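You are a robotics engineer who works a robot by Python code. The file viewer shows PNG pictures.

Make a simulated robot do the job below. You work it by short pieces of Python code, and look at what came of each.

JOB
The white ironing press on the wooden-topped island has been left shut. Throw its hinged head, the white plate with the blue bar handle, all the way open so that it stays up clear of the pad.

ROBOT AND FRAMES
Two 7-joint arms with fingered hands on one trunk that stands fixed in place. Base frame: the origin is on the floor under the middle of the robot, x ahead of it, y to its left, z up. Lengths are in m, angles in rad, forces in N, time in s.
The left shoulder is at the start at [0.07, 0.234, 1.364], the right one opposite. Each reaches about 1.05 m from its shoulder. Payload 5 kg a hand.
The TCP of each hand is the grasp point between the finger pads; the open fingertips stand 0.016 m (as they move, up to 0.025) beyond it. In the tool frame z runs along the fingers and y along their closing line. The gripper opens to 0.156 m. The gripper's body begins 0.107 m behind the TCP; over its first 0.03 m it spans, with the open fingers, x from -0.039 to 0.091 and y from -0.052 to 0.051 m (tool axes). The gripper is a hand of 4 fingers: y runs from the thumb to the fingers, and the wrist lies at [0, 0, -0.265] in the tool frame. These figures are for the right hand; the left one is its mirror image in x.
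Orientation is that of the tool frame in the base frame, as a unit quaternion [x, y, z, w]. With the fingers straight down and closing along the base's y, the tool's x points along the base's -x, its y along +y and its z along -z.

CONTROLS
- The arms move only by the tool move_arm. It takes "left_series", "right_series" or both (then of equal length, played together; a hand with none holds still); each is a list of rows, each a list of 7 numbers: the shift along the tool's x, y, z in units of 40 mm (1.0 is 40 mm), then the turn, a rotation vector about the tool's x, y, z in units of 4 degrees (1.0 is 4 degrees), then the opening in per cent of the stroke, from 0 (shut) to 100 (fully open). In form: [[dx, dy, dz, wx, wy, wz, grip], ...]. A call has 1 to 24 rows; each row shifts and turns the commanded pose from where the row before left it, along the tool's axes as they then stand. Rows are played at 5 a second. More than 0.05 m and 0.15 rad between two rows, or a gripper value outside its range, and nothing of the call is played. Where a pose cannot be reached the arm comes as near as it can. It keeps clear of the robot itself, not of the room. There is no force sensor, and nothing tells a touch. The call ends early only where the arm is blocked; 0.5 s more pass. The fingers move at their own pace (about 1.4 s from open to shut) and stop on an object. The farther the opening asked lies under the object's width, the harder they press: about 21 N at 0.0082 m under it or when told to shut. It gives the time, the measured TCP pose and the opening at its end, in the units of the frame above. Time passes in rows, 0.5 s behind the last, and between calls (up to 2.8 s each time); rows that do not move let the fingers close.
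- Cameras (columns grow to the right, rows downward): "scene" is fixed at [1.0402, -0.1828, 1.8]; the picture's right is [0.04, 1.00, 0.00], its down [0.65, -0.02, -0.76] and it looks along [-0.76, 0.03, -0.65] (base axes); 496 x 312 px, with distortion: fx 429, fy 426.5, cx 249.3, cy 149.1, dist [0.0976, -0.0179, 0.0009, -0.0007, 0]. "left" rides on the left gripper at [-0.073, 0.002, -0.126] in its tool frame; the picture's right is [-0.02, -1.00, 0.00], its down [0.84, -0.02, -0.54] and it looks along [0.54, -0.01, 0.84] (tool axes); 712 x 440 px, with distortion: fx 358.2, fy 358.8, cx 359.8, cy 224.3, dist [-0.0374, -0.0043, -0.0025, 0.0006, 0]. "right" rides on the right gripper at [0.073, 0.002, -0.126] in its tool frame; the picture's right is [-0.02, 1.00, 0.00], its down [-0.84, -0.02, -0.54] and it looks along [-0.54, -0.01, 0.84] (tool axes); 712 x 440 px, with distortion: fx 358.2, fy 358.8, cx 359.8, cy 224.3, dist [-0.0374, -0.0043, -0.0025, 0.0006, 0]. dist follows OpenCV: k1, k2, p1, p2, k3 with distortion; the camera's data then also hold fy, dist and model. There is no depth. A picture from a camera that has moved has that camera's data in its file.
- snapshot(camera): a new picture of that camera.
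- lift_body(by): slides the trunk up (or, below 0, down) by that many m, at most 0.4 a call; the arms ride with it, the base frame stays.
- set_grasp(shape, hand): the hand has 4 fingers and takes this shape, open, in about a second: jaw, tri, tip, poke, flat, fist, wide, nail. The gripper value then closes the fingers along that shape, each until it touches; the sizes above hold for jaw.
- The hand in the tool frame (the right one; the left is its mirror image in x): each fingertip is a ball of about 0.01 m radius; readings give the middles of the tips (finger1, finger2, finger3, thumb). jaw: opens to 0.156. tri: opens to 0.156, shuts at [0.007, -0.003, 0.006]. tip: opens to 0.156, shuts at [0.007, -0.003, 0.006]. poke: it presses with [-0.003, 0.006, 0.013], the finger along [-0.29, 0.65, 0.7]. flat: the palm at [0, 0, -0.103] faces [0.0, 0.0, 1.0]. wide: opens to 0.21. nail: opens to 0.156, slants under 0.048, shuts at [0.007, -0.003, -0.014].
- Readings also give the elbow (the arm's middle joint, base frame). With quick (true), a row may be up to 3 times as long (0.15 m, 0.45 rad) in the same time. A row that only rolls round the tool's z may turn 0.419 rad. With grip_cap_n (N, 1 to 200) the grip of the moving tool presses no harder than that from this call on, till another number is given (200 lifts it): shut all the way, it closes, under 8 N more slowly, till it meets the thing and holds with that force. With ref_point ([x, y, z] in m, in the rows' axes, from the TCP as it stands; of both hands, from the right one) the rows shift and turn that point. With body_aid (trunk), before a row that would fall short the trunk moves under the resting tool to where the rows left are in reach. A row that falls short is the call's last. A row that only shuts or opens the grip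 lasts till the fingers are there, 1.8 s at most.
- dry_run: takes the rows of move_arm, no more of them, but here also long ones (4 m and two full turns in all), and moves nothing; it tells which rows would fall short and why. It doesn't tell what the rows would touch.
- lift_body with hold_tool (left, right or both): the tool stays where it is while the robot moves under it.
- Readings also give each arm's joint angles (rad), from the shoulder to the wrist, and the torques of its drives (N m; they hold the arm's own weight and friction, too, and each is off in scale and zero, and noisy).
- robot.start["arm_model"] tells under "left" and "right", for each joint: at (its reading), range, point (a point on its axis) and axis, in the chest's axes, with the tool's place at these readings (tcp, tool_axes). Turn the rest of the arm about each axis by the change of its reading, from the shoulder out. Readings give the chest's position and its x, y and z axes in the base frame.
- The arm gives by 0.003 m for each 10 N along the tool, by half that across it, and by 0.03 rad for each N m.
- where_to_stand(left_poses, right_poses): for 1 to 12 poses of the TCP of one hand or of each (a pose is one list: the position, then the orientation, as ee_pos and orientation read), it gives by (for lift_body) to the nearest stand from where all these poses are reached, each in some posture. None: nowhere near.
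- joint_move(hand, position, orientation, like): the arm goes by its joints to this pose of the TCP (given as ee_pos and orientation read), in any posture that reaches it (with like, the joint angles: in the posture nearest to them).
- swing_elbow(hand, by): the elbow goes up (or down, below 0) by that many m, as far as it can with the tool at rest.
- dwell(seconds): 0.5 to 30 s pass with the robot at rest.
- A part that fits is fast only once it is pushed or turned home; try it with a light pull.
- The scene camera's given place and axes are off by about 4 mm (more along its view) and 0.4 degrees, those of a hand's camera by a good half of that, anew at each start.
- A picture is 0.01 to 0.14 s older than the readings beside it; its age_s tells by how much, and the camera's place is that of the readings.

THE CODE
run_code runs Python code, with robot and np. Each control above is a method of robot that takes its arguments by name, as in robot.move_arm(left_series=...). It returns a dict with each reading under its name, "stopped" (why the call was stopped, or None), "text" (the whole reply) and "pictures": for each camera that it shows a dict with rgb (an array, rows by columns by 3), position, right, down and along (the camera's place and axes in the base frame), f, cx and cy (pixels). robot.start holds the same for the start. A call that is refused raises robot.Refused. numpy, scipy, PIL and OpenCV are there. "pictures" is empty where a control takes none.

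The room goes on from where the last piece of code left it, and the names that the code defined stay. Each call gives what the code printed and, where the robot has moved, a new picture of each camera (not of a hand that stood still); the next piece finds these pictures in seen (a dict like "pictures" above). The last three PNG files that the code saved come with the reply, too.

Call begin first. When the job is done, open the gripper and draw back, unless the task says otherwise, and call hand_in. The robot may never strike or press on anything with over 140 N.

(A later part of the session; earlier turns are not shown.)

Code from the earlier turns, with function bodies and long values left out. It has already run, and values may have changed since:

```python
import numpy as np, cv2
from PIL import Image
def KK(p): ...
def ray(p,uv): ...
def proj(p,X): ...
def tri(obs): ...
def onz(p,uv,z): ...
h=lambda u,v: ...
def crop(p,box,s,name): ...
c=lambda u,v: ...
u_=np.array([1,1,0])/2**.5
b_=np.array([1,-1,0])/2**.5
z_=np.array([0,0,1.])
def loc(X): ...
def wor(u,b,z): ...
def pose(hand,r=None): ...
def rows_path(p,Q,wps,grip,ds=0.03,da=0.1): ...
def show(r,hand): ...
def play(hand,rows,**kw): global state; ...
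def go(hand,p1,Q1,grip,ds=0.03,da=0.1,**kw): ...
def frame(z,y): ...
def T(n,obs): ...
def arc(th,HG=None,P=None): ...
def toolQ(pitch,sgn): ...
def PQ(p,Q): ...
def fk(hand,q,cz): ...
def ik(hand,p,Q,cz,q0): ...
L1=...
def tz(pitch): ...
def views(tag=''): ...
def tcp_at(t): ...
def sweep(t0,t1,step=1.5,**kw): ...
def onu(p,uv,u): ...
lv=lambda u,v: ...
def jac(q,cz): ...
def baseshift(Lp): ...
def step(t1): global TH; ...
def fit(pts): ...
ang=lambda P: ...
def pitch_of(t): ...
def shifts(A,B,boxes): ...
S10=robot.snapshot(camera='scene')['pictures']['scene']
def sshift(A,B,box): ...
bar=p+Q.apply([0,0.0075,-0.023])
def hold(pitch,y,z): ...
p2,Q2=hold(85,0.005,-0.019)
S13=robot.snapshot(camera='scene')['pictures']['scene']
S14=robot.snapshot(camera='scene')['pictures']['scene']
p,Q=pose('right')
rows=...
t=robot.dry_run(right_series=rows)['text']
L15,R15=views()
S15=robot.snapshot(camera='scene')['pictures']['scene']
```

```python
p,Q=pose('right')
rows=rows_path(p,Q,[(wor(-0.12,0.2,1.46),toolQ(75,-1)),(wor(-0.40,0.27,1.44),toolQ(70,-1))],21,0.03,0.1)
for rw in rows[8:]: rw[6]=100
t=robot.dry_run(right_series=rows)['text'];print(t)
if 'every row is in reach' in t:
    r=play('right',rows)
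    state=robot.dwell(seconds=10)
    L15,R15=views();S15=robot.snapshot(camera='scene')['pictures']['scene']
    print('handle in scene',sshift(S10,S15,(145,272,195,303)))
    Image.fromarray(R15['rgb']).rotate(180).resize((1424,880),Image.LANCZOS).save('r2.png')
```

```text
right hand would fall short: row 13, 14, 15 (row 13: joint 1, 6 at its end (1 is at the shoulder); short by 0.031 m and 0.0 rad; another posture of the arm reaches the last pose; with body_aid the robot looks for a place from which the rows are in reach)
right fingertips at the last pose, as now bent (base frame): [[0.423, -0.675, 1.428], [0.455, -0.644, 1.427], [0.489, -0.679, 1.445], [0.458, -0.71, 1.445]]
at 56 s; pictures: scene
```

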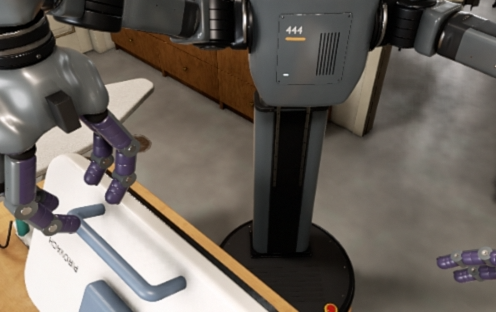

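```python
p,Q=pose('right')
for tgt,pt in [(wor(-0.08,-0.08,1.45),75),(wor(-0.05,-0.05,1.45),70),(wor(0,-0.05,1.45),65)]:
    rows=rows_path(p,Q,[(wor(-0.02,0.15,1.46),toolQ(82,-1)),(tgt,toolQ(pt,-1))],21,0.025,0.08)
    rows+=[[0,0,0,0,0,0,100]]
    t=robot.dry_run(right_series=rows)['text'];print(t)
    if 'every row is in reach' in t:
        r=play('right',rows)
        state=robot.dwell(seconds=10)
        L15,R15=views();S15=robot.snapshot(camera='scene')['pictures']['scene']
        print('handle in scene',sshift(S10,S15,(145,272,195,303)))
        break
```

```text
every row is in reach
right fingertips at the last pose, as now bent (base frame): [[0.402, -0.201, 1.439], [0.433, -0.17, 1.439], [0.469, -0.206, 1.453], [0.438, -0.237, 1.453]]
t 60.6 stopped None pos [ 0.4351 -0.2029  1.4519] loc [-0.0805 -0.0792  1.4519] q [-0.378  0.917 -0.121  0.047] w 0.1558
  joints [ 2.63   0.946 -1.899  1.868 -1.101  1.957  1.644] tau [15.15 -7.76 10.26 -6.99  0.68  0.07  0.03] elbow [ 0.1906 -0.5016  1.559 ] chest 1.3645
handle in scene (0.07, 0.09, 0.992)
at 71 s; pictures: scene, right, lv.png
```

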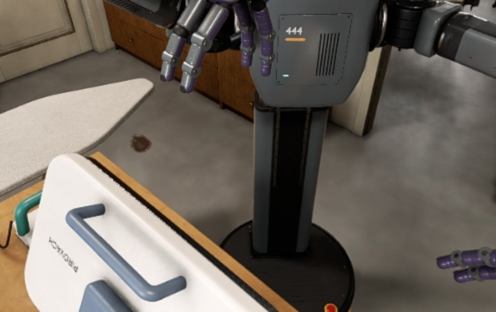

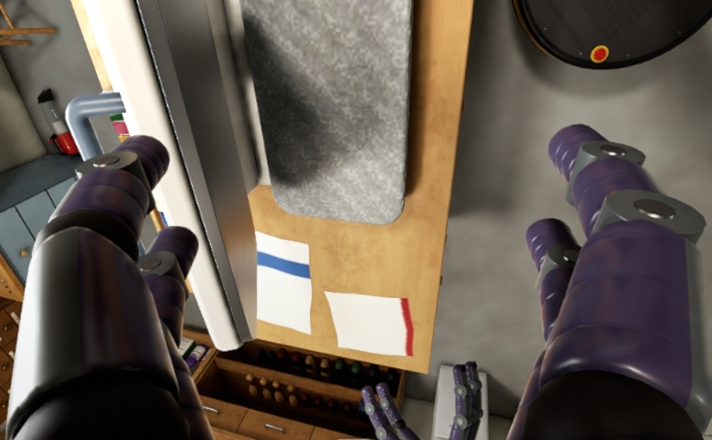

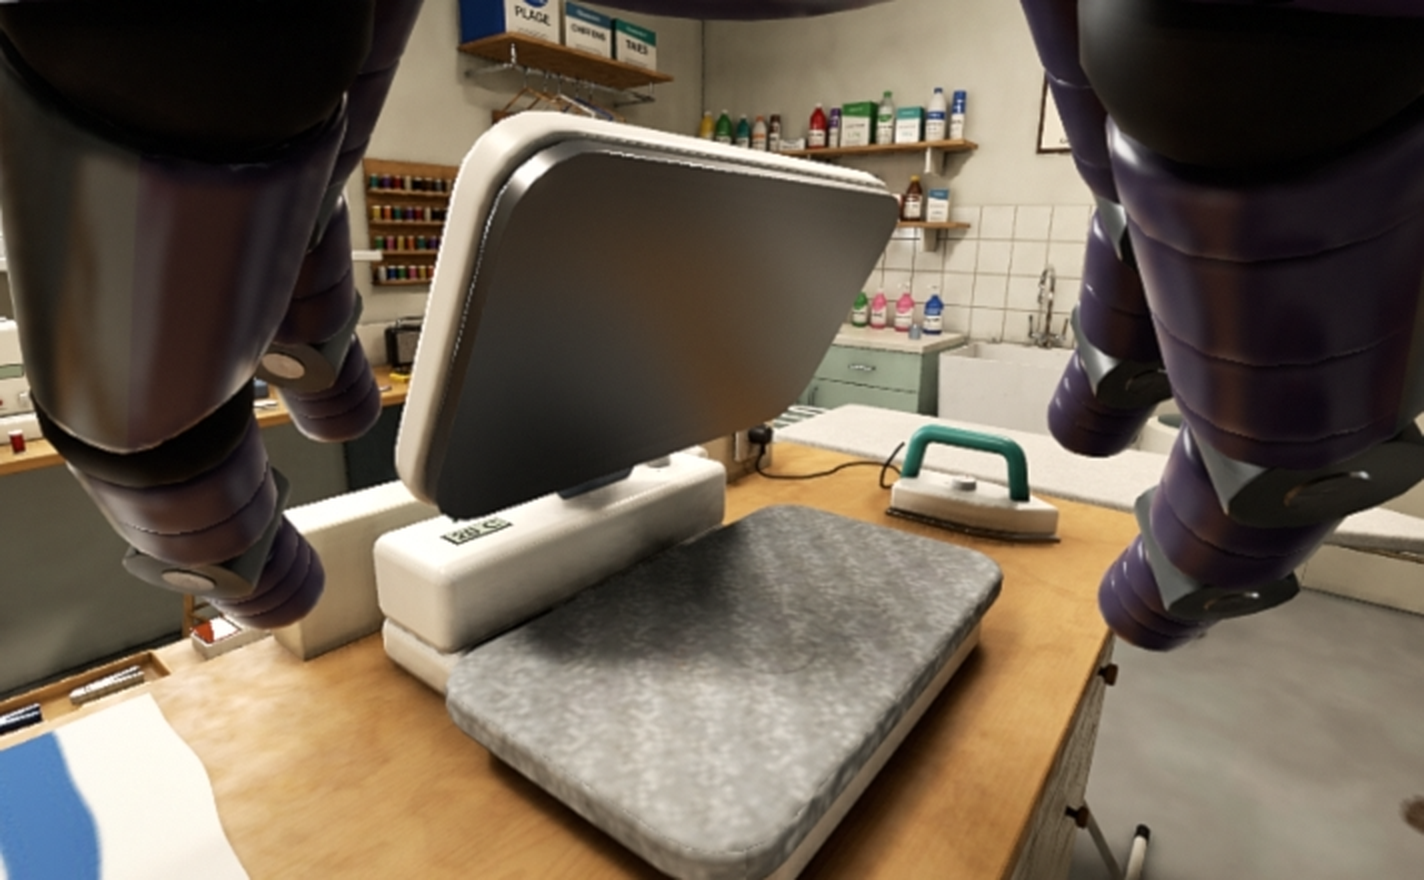

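Request:
hand_in()

```text
Handed in.
```

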